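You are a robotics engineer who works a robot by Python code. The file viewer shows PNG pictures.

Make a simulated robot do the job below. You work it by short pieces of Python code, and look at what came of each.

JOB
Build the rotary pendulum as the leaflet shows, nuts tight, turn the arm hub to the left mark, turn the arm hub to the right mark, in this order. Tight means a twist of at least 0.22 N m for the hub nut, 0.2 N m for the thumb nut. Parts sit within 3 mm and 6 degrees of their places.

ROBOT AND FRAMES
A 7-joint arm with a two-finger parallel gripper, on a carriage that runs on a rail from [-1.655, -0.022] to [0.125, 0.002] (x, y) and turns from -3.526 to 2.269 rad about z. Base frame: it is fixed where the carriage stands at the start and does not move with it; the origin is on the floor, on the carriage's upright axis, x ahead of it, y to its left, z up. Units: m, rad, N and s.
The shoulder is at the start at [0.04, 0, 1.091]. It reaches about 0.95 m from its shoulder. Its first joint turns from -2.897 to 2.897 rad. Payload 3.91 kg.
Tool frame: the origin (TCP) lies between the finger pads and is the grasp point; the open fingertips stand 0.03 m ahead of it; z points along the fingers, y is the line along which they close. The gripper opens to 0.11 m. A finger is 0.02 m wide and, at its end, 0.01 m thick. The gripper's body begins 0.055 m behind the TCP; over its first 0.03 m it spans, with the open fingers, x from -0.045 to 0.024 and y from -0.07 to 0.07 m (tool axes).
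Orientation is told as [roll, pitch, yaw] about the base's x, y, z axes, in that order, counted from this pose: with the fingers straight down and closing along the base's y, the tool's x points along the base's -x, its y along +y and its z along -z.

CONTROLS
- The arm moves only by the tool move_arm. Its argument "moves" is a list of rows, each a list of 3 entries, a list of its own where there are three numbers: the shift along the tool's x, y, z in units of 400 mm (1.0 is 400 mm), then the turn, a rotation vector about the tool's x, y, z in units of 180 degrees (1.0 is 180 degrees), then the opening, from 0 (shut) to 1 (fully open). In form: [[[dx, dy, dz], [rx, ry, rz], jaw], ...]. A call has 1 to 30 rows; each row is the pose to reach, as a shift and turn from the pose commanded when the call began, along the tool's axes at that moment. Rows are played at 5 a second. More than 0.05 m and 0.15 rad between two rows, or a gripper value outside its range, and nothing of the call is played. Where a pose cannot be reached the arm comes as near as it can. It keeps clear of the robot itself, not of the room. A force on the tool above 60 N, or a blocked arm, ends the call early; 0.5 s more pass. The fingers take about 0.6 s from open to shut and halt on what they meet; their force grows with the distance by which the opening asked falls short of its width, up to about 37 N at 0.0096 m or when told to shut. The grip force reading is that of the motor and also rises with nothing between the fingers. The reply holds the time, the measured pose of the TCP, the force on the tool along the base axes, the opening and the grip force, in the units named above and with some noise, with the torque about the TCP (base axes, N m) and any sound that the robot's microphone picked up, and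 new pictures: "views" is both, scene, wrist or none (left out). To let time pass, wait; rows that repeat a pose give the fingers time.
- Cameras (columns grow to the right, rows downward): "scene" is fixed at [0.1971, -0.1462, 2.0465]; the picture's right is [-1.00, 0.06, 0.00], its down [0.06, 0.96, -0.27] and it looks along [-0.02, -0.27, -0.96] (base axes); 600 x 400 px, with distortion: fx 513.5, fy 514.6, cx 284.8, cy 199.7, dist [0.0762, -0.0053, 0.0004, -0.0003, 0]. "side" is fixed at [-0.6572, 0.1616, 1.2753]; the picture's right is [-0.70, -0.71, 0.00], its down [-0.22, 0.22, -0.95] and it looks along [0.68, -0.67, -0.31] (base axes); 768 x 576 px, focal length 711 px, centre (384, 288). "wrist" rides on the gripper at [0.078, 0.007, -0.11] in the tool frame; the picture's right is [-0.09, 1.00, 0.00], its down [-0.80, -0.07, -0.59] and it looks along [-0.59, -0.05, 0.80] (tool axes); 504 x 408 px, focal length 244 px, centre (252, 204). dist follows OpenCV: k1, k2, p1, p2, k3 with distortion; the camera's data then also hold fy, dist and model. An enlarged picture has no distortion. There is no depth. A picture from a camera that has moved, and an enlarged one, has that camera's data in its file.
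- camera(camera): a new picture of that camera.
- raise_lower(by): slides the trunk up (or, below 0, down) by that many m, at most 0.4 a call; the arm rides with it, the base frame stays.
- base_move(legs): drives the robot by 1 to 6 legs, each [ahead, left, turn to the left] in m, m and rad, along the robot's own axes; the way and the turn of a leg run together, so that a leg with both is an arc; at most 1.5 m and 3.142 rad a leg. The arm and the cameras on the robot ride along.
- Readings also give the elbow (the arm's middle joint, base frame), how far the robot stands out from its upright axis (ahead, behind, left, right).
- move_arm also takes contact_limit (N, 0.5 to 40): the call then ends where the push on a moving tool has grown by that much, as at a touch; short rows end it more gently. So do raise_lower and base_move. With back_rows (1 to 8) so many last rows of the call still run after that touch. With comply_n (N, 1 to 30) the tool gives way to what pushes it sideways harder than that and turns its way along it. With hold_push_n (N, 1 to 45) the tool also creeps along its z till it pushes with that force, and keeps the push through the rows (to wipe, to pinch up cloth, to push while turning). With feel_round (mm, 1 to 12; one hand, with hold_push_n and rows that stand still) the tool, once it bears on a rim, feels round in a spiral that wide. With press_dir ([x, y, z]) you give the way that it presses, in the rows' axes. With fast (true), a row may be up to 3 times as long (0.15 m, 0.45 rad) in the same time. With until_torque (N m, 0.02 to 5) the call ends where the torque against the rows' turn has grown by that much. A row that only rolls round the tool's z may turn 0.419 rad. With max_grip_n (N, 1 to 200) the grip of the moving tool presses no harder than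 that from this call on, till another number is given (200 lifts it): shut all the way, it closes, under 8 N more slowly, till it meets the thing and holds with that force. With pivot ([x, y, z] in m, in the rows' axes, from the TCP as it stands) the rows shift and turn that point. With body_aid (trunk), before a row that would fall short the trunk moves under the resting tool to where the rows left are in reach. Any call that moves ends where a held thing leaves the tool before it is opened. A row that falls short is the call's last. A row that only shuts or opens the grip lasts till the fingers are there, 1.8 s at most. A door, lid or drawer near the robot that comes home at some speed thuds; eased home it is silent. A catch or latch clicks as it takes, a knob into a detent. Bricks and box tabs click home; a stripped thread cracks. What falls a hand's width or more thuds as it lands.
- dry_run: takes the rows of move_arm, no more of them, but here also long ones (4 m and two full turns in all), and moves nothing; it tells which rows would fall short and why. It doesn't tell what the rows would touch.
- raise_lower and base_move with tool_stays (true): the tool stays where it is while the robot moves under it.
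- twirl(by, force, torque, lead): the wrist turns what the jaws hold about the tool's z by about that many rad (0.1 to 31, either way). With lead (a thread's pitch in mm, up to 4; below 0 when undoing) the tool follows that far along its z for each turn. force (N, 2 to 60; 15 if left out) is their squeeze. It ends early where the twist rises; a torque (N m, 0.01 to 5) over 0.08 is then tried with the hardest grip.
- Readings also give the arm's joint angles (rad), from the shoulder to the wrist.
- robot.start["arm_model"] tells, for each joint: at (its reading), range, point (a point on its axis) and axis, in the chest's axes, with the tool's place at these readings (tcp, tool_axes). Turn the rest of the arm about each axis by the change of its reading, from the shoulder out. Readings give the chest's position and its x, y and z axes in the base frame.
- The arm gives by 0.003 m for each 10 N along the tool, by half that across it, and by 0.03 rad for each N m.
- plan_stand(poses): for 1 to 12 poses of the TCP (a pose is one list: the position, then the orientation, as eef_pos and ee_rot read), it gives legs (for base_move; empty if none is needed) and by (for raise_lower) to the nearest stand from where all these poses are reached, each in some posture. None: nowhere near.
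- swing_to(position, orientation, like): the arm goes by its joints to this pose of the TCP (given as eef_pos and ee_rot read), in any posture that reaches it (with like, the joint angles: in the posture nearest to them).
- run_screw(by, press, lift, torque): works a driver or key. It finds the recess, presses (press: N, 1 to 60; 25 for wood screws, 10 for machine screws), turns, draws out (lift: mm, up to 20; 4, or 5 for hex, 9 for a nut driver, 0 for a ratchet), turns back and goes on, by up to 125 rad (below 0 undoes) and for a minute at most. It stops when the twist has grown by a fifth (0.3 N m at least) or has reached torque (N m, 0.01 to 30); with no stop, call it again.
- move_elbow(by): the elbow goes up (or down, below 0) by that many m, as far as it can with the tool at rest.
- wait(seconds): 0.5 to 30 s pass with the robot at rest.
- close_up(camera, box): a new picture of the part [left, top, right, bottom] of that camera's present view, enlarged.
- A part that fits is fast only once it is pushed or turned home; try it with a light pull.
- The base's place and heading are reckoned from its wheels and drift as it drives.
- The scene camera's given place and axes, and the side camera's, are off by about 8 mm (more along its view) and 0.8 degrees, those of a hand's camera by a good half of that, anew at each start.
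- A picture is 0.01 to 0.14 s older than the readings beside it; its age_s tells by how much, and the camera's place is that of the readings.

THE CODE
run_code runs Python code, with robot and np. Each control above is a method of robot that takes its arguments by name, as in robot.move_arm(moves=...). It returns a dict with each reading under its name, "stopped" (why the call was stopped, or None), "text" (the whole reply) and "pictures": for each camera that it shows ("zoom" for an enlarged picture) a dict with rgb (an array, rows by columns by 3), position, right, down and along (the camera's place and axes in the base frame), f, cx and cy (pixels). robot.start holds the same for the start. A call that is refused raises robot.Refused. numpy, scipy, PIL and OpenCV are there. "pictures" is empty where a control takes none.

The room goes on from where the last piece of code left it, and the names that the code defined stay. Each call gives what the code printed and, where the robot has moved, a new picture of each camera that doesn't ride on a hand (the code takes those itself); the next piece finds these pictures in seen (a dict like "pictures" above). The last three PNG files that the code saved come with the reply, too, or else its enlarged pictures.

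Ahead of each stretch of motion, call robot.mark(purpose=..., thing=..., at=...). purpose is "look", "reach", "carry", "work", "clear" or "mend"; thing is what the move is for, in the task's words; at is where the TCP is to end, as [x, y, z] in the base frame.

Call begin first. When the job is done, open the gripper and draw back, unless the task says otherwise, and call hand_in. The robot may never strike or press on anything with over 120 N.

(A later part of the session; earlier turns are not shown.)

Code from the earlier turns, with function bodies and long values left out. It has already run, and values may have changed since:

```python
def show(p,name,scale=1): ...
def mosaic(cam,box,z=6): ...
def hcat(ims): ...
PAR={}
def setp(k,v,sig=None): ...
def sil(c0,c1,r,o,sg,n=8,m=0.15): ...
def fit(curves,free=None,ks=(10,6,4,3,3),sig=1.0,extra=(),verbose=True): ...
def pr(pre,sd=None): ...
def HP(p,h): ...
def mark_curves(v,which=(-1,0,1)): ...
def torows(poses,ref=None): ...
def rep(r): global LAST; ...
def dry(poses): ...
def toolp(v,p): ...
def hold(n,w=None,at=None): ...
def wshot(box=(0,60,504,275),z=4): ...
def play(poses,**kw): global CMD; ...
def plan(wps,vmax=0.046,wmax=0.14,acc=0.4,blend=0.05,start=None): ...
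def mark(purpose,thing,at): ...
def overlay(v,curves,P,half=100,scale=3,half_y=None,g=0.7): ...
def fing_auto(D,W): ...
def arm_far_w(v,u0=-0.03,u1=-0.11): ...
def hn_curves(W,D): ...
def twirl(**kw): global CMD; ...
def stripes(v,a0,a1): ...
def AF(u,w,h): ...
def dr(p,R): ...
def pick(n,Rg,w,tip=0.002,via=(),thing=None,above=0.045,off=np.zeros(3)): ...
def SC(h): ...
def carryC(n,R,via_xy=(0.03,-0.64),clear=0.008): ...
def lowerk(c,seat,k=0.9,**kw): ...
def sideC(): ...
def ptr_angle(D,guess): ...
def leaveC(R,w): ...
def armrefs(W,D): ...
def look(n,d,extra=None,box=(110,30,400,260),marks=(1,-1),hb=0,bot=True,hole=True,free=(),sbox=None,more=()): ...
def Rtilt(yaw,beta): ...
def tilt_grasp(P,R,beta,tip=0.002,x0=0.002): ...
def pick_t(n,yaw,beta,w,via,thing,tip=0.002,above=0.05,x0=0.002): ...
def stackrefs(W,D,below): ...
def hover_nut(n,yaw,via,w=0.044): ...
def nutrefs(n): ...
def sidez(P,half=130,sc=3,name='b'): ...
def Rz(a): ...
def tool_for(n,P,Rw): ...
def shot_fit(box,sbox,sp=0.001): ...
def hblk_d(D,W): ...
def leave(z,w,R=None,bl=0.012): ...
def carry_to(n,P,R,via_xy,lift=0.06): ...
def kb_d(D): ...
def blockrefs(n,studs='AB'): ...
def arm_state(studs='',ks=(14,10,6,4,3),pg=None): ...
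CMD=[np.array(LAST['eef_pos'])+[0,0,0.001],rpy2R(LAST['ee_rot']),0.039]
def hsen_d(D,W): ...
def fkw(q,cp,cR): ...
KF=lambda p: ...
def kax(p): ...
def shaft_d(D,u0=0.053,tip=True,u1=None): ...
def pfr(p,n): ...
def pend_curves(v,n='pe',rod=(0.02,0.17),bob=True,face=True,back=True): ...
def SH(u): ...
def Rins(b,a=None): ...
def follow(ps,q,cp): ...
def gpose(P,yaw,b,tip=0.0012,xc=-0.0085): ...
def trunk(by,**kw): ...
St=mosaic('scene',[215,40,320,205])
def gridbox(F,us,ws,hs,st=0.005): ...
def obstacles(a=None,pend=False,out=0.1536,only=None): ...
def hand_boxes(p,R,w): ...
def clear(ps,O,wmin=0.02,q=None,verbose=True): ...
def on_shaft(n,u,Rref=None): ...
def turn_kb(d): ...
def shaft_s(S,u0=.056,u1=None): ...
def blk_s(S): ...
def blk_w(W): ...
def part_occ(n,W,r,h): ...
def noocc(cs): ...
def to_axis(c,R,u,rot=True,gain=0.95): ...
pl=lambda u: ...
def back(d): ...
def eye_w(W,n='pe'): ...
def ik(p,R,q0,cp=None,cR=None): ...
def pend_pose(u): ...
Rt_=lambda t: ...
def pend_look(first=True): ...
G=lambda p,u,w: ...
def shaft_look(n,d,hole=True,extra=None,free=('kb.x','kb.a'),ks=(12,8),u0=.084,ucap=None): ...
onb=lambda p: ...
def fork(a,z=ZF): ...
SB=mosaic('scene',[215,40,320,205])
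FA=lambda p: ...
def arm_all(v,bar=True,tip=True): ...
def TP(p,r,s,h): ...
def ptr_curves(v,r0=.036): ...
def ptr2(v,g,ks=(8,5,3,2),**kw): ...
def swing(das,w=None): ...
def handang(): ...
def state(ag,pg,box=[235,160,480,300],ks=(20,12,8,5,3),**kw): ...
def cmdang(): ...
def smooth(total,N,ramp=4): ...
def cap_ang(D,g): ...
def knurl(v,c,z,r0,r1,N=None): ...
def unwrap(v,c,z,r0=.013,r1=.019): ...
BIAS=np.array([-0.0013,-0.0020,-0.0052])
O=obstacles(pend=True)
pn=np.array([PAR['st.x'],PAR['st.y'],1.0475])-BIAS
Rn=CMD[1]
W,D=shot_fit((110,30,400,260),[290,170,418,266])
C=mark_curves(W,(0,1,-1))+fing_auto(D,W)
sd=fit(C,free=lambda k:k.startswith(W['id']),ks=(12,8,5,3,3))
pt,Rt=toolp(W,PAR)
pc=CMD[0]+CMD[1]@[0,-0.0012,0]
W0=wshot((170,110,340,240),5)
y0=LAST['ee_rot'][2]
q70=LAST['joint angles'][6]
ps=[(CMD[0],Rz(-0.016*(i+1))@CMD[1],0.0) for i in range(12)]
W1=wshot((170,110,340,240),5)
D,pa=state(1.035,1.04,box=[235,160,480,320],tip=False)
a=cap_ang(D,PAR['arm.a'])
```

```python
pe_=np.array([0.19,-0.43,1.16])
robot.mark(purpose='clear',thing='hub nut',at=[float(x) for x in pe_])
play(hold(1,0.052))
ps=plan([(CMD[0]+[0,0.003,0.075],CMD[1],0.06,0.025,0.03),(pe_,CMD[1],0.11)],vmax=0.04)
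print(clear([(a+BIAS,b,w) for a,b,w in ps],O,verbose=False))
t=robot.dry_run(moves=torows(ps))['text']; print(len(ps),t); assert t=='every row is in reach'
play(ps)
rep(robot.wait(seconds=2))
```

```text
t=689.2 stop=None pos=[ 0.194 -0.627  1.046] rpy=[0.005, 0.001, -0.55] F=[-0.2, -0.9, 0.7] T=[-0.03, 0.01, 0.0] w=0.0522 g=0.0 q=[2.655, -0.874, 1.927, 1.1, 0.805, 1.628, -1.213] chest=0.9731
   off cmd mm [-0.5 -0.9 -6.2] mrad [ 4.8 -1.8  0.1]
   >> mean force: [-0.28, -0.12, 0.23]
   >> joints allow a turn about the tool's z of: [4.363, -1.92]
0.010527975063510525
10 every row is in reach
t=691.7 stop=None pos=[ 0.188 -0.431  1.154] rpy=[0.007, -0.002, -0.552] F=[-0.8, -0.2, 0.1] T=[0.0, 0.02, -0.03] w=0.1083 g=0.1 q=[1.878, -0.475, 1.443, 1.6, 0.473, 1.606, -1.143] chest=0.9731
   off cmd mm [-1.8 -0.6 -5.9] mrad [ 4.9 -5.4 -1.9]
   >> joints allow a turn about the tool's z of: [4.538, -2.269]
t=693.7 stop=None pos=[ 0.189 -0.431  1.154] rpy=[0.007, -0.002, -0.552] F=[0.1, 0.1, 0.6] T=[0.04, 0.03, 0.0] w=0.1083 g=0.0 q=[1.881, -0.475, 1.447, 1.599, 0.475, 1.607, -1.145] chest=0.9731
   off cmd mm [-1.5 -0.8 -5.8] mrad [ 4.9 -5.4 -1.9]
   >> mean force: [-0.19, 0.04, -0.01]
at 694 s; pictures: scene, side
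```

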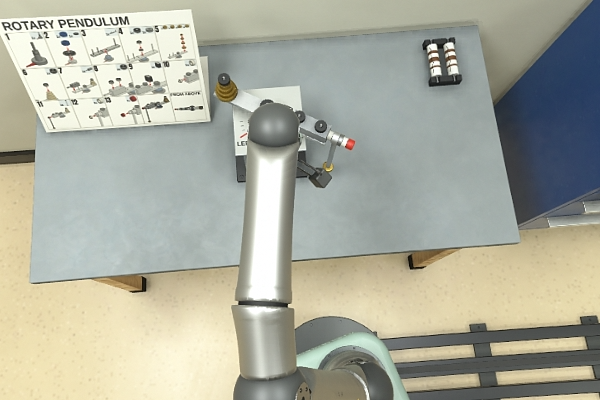

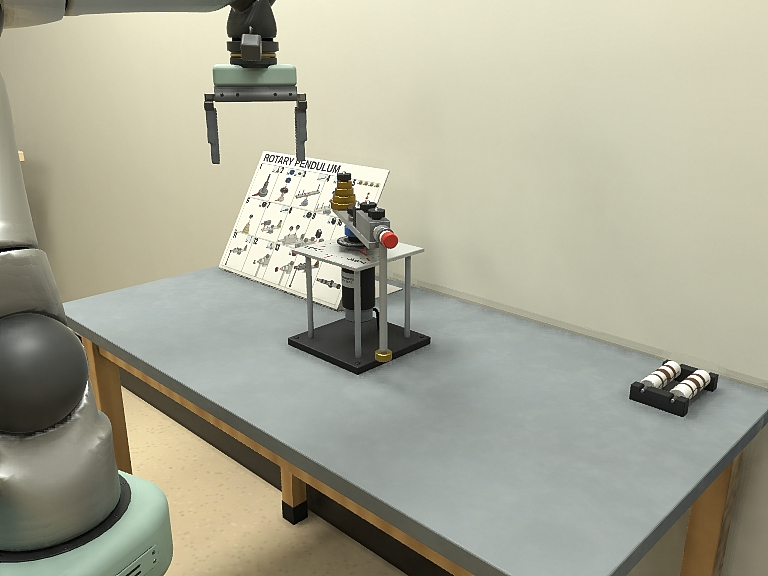

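```python
DF=mosaic('side',[280,160,440,380]); SF=mosaic('scene',[205,60,365,180])
pa,Cp=ptr2(DF,PAR['st.a']+1.048); a=cap_ang(DF,PAR['st.a']+1.042); print('ptr-right mark deg',np.degrees(pa-PAR['st.a']-PAR['mk.a']),'arm-ptr',a-pa)
ax=lambda p,u:FA(p)(u,p['Q.w'],p['Q.h']); setp('Q.sw',0,0.1)
tg=lambda p:FA(p)(0,1,0)-FA(p)(0,0,0); dn=lambda p:np.array([0,0,-np.cos(p['Q.sw'])])+tg(p)*np.sin(p['Q.sw'])
C=[(DF,lambda p,o,s=s:sil(ax(p,p['Q.ur'])+dn(p)*.06,ax(p,p['Q.ur'])+dn(p)*.18,p['P.rr'],o,s,24,.02)) for s in (1,-1)]
fit(C,free=['Q.sw'],ks=(10,6,4,3)); print('pendulum off plumb deg',np.degrees(PAR['Q.sw']))
show(DF,'a',0.9); show(SF,'b',1.4)
def nutphase(v,a,u,z,r=0.0135):
    c=np.array([PAR['st.x']+u*np.cos(a),PAR['st.y']+u*np.sin(a)]); best=max((knurl(v,c+[dx,dy],z,r-.0009,r+.0005,28)[2],dx,dy) for dx in np.arange(-.001,.00101,.00025) for dy in np.arange(-.001,.00101,.00025))
    n,ph,amp=knurl(v,c+list(best[1:]),z,r-.0009,r+.0005,28); return round((ph-a)%(2*np.pi/28),3),round(amp)
print({k:round(PAR[k],4) for k in PAR if k.endswith(('.r','.h')) and k[0] in 'tn'})
for u,z in ((.075,1.0495),(.125,1.0495),(-.1,1.068)):
    print(u,[nutphase(v,a_,u,z) for v,a_ in ((St,1.549),(SB,PAR['st.a']-.0567),(SF,a))])
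now=robot.camera(camera='scene')['pictures']['scene']['rgb']; show(np.vstack([robot.start['pictures']['scene']['rgb'][:300],now[:300]]),'c',2)
```

```text
ptr-right mark deg 0.10103990707379415 arm-ptr -0.006404238245032001
n 46 median |r| 0.07
pendulum off plumb deg 0.011018533500399275
{'n.r': np.float64(0.0127), 'n.h': np.float64(0.0134)}
0.075 [(np.float64(0.053), 197), (np.float64(0.099), 194), (np.float64(0.083), 302)]
0.125 [(np.float64(0.15), 474), (np.float64(0.146), 463), (np.float64(0.151), 430)]
-0.1 [(np.float64(0.073), 446), (np.float64(0.081), 441), (np.float64(0.076), 402)]
at 694 s; pictures: a.png, b.png, c.png
```

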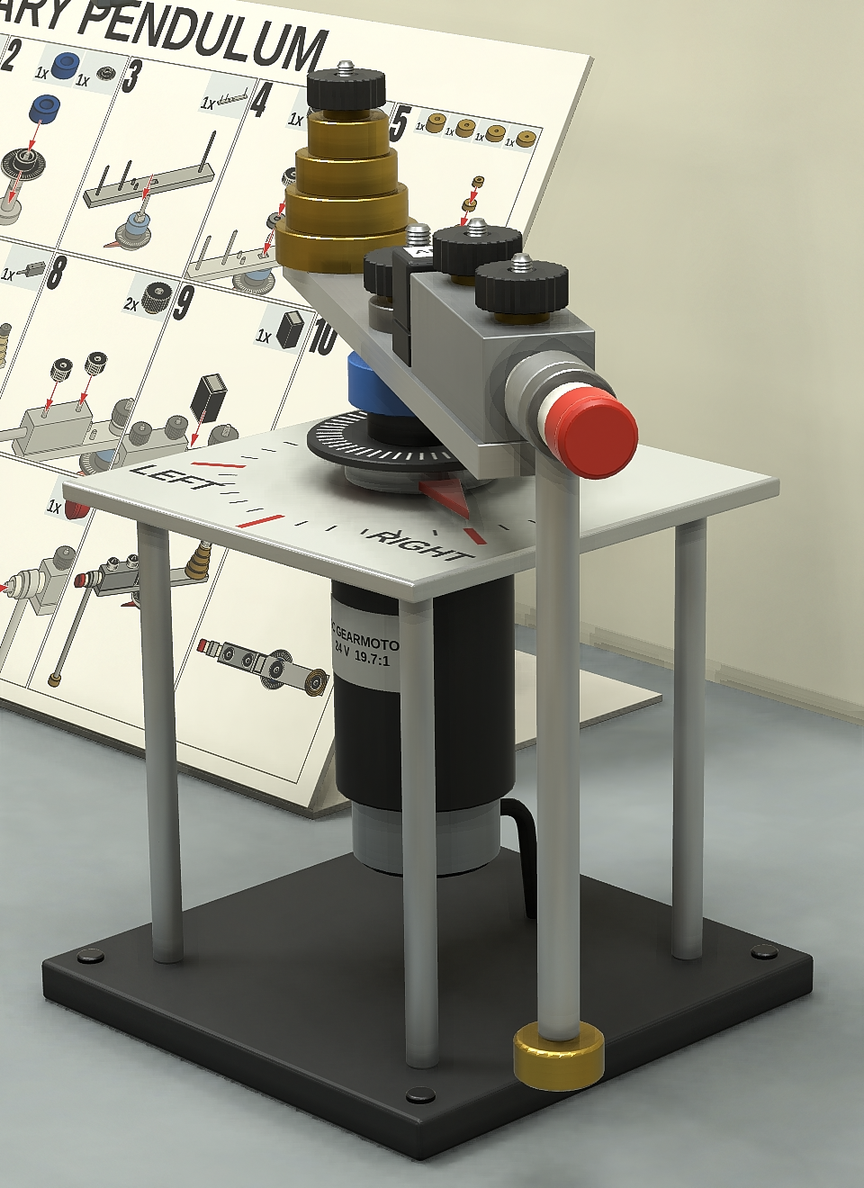

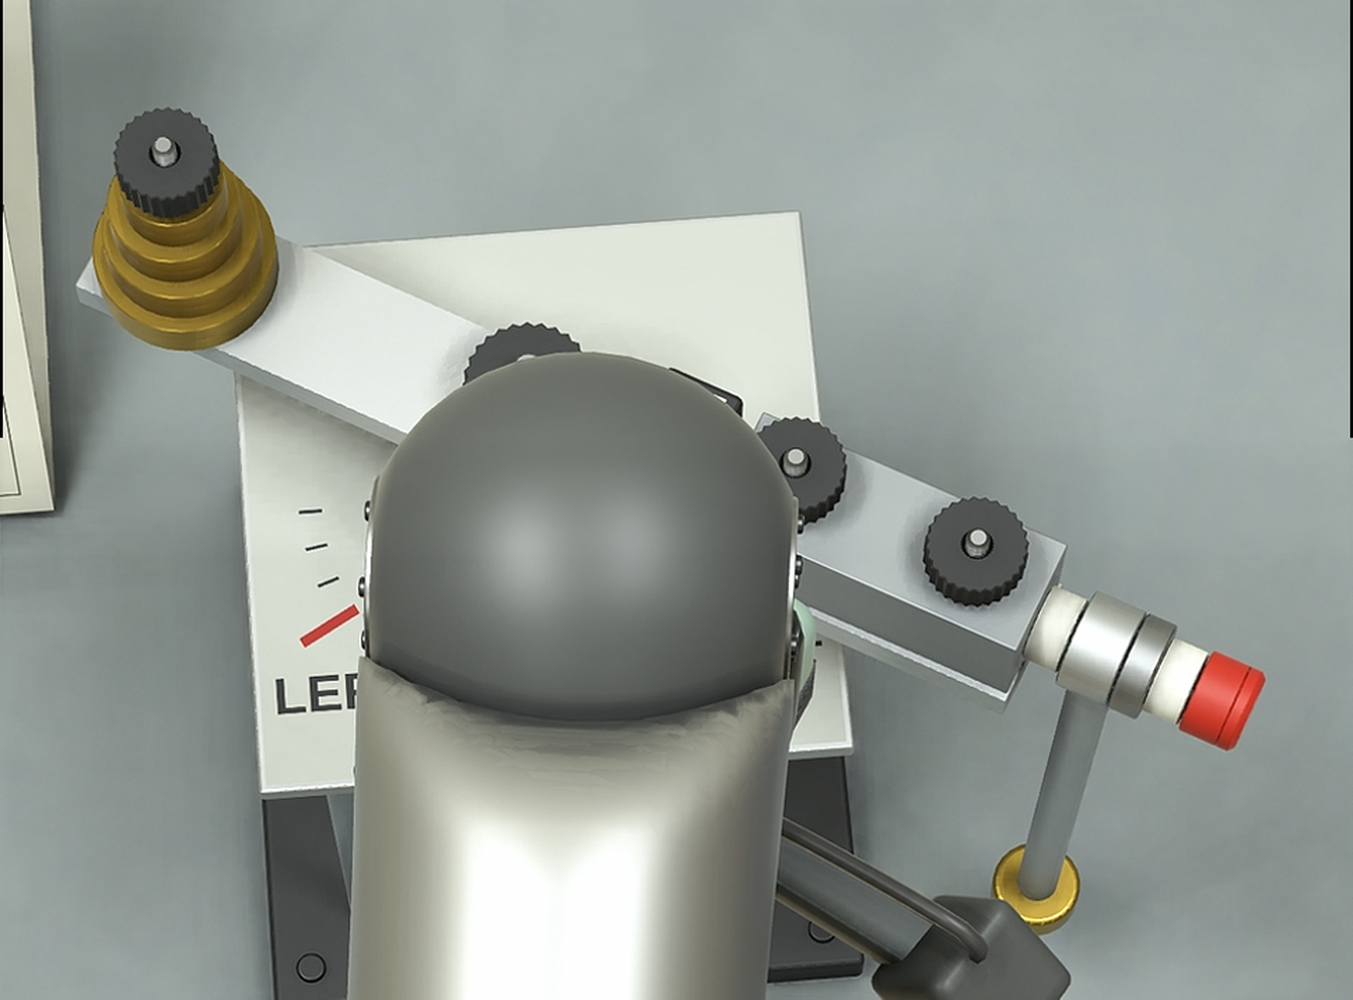

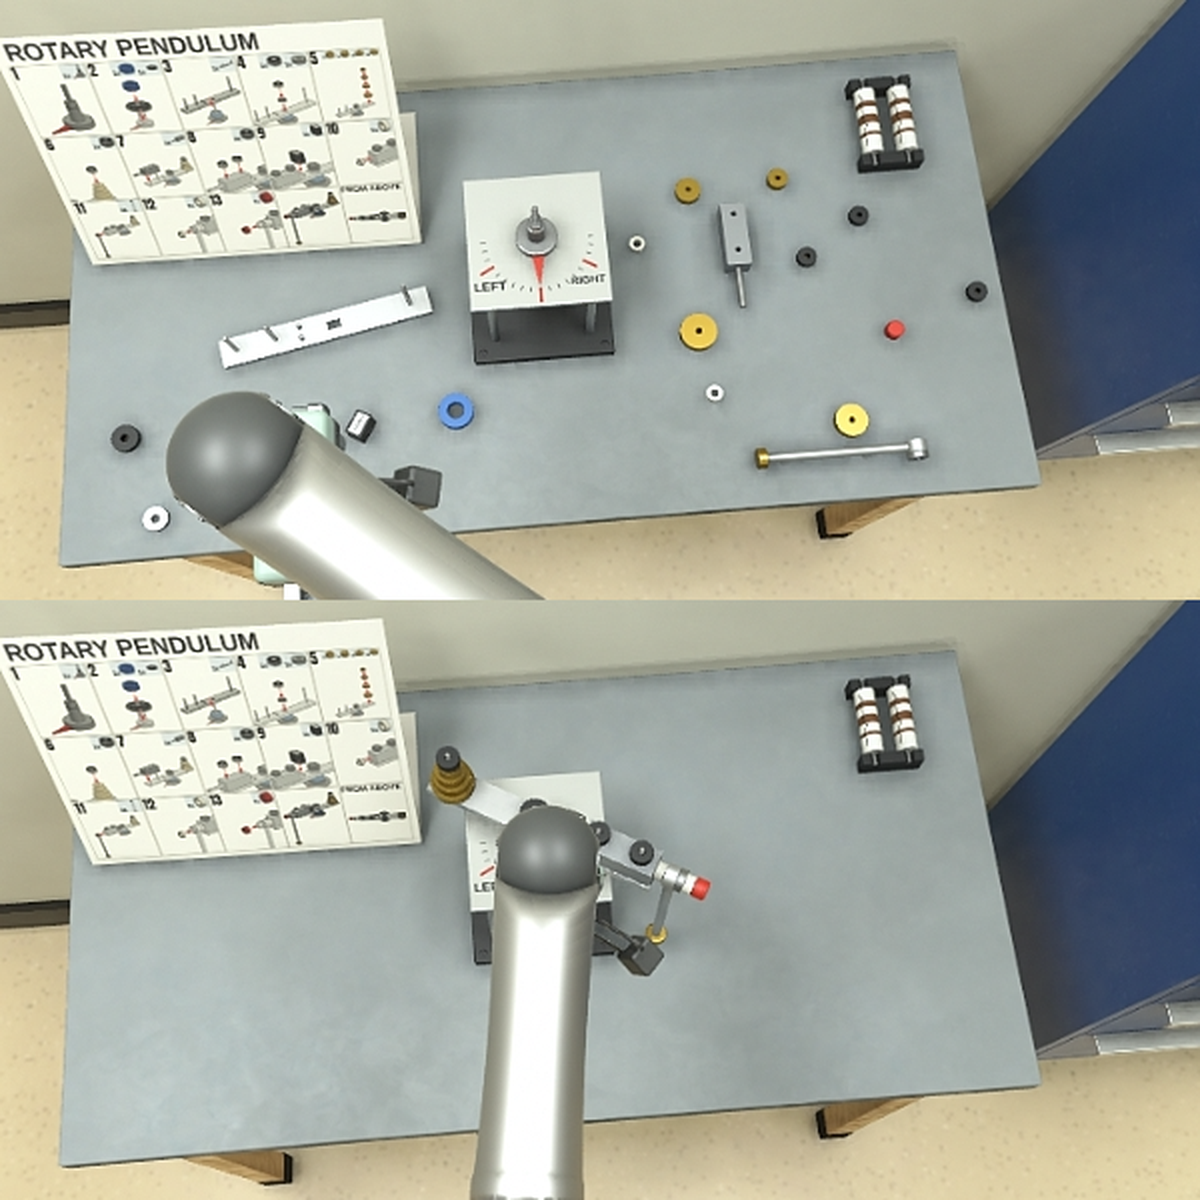

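Request:
hand_in()

```text
Handed in.
```

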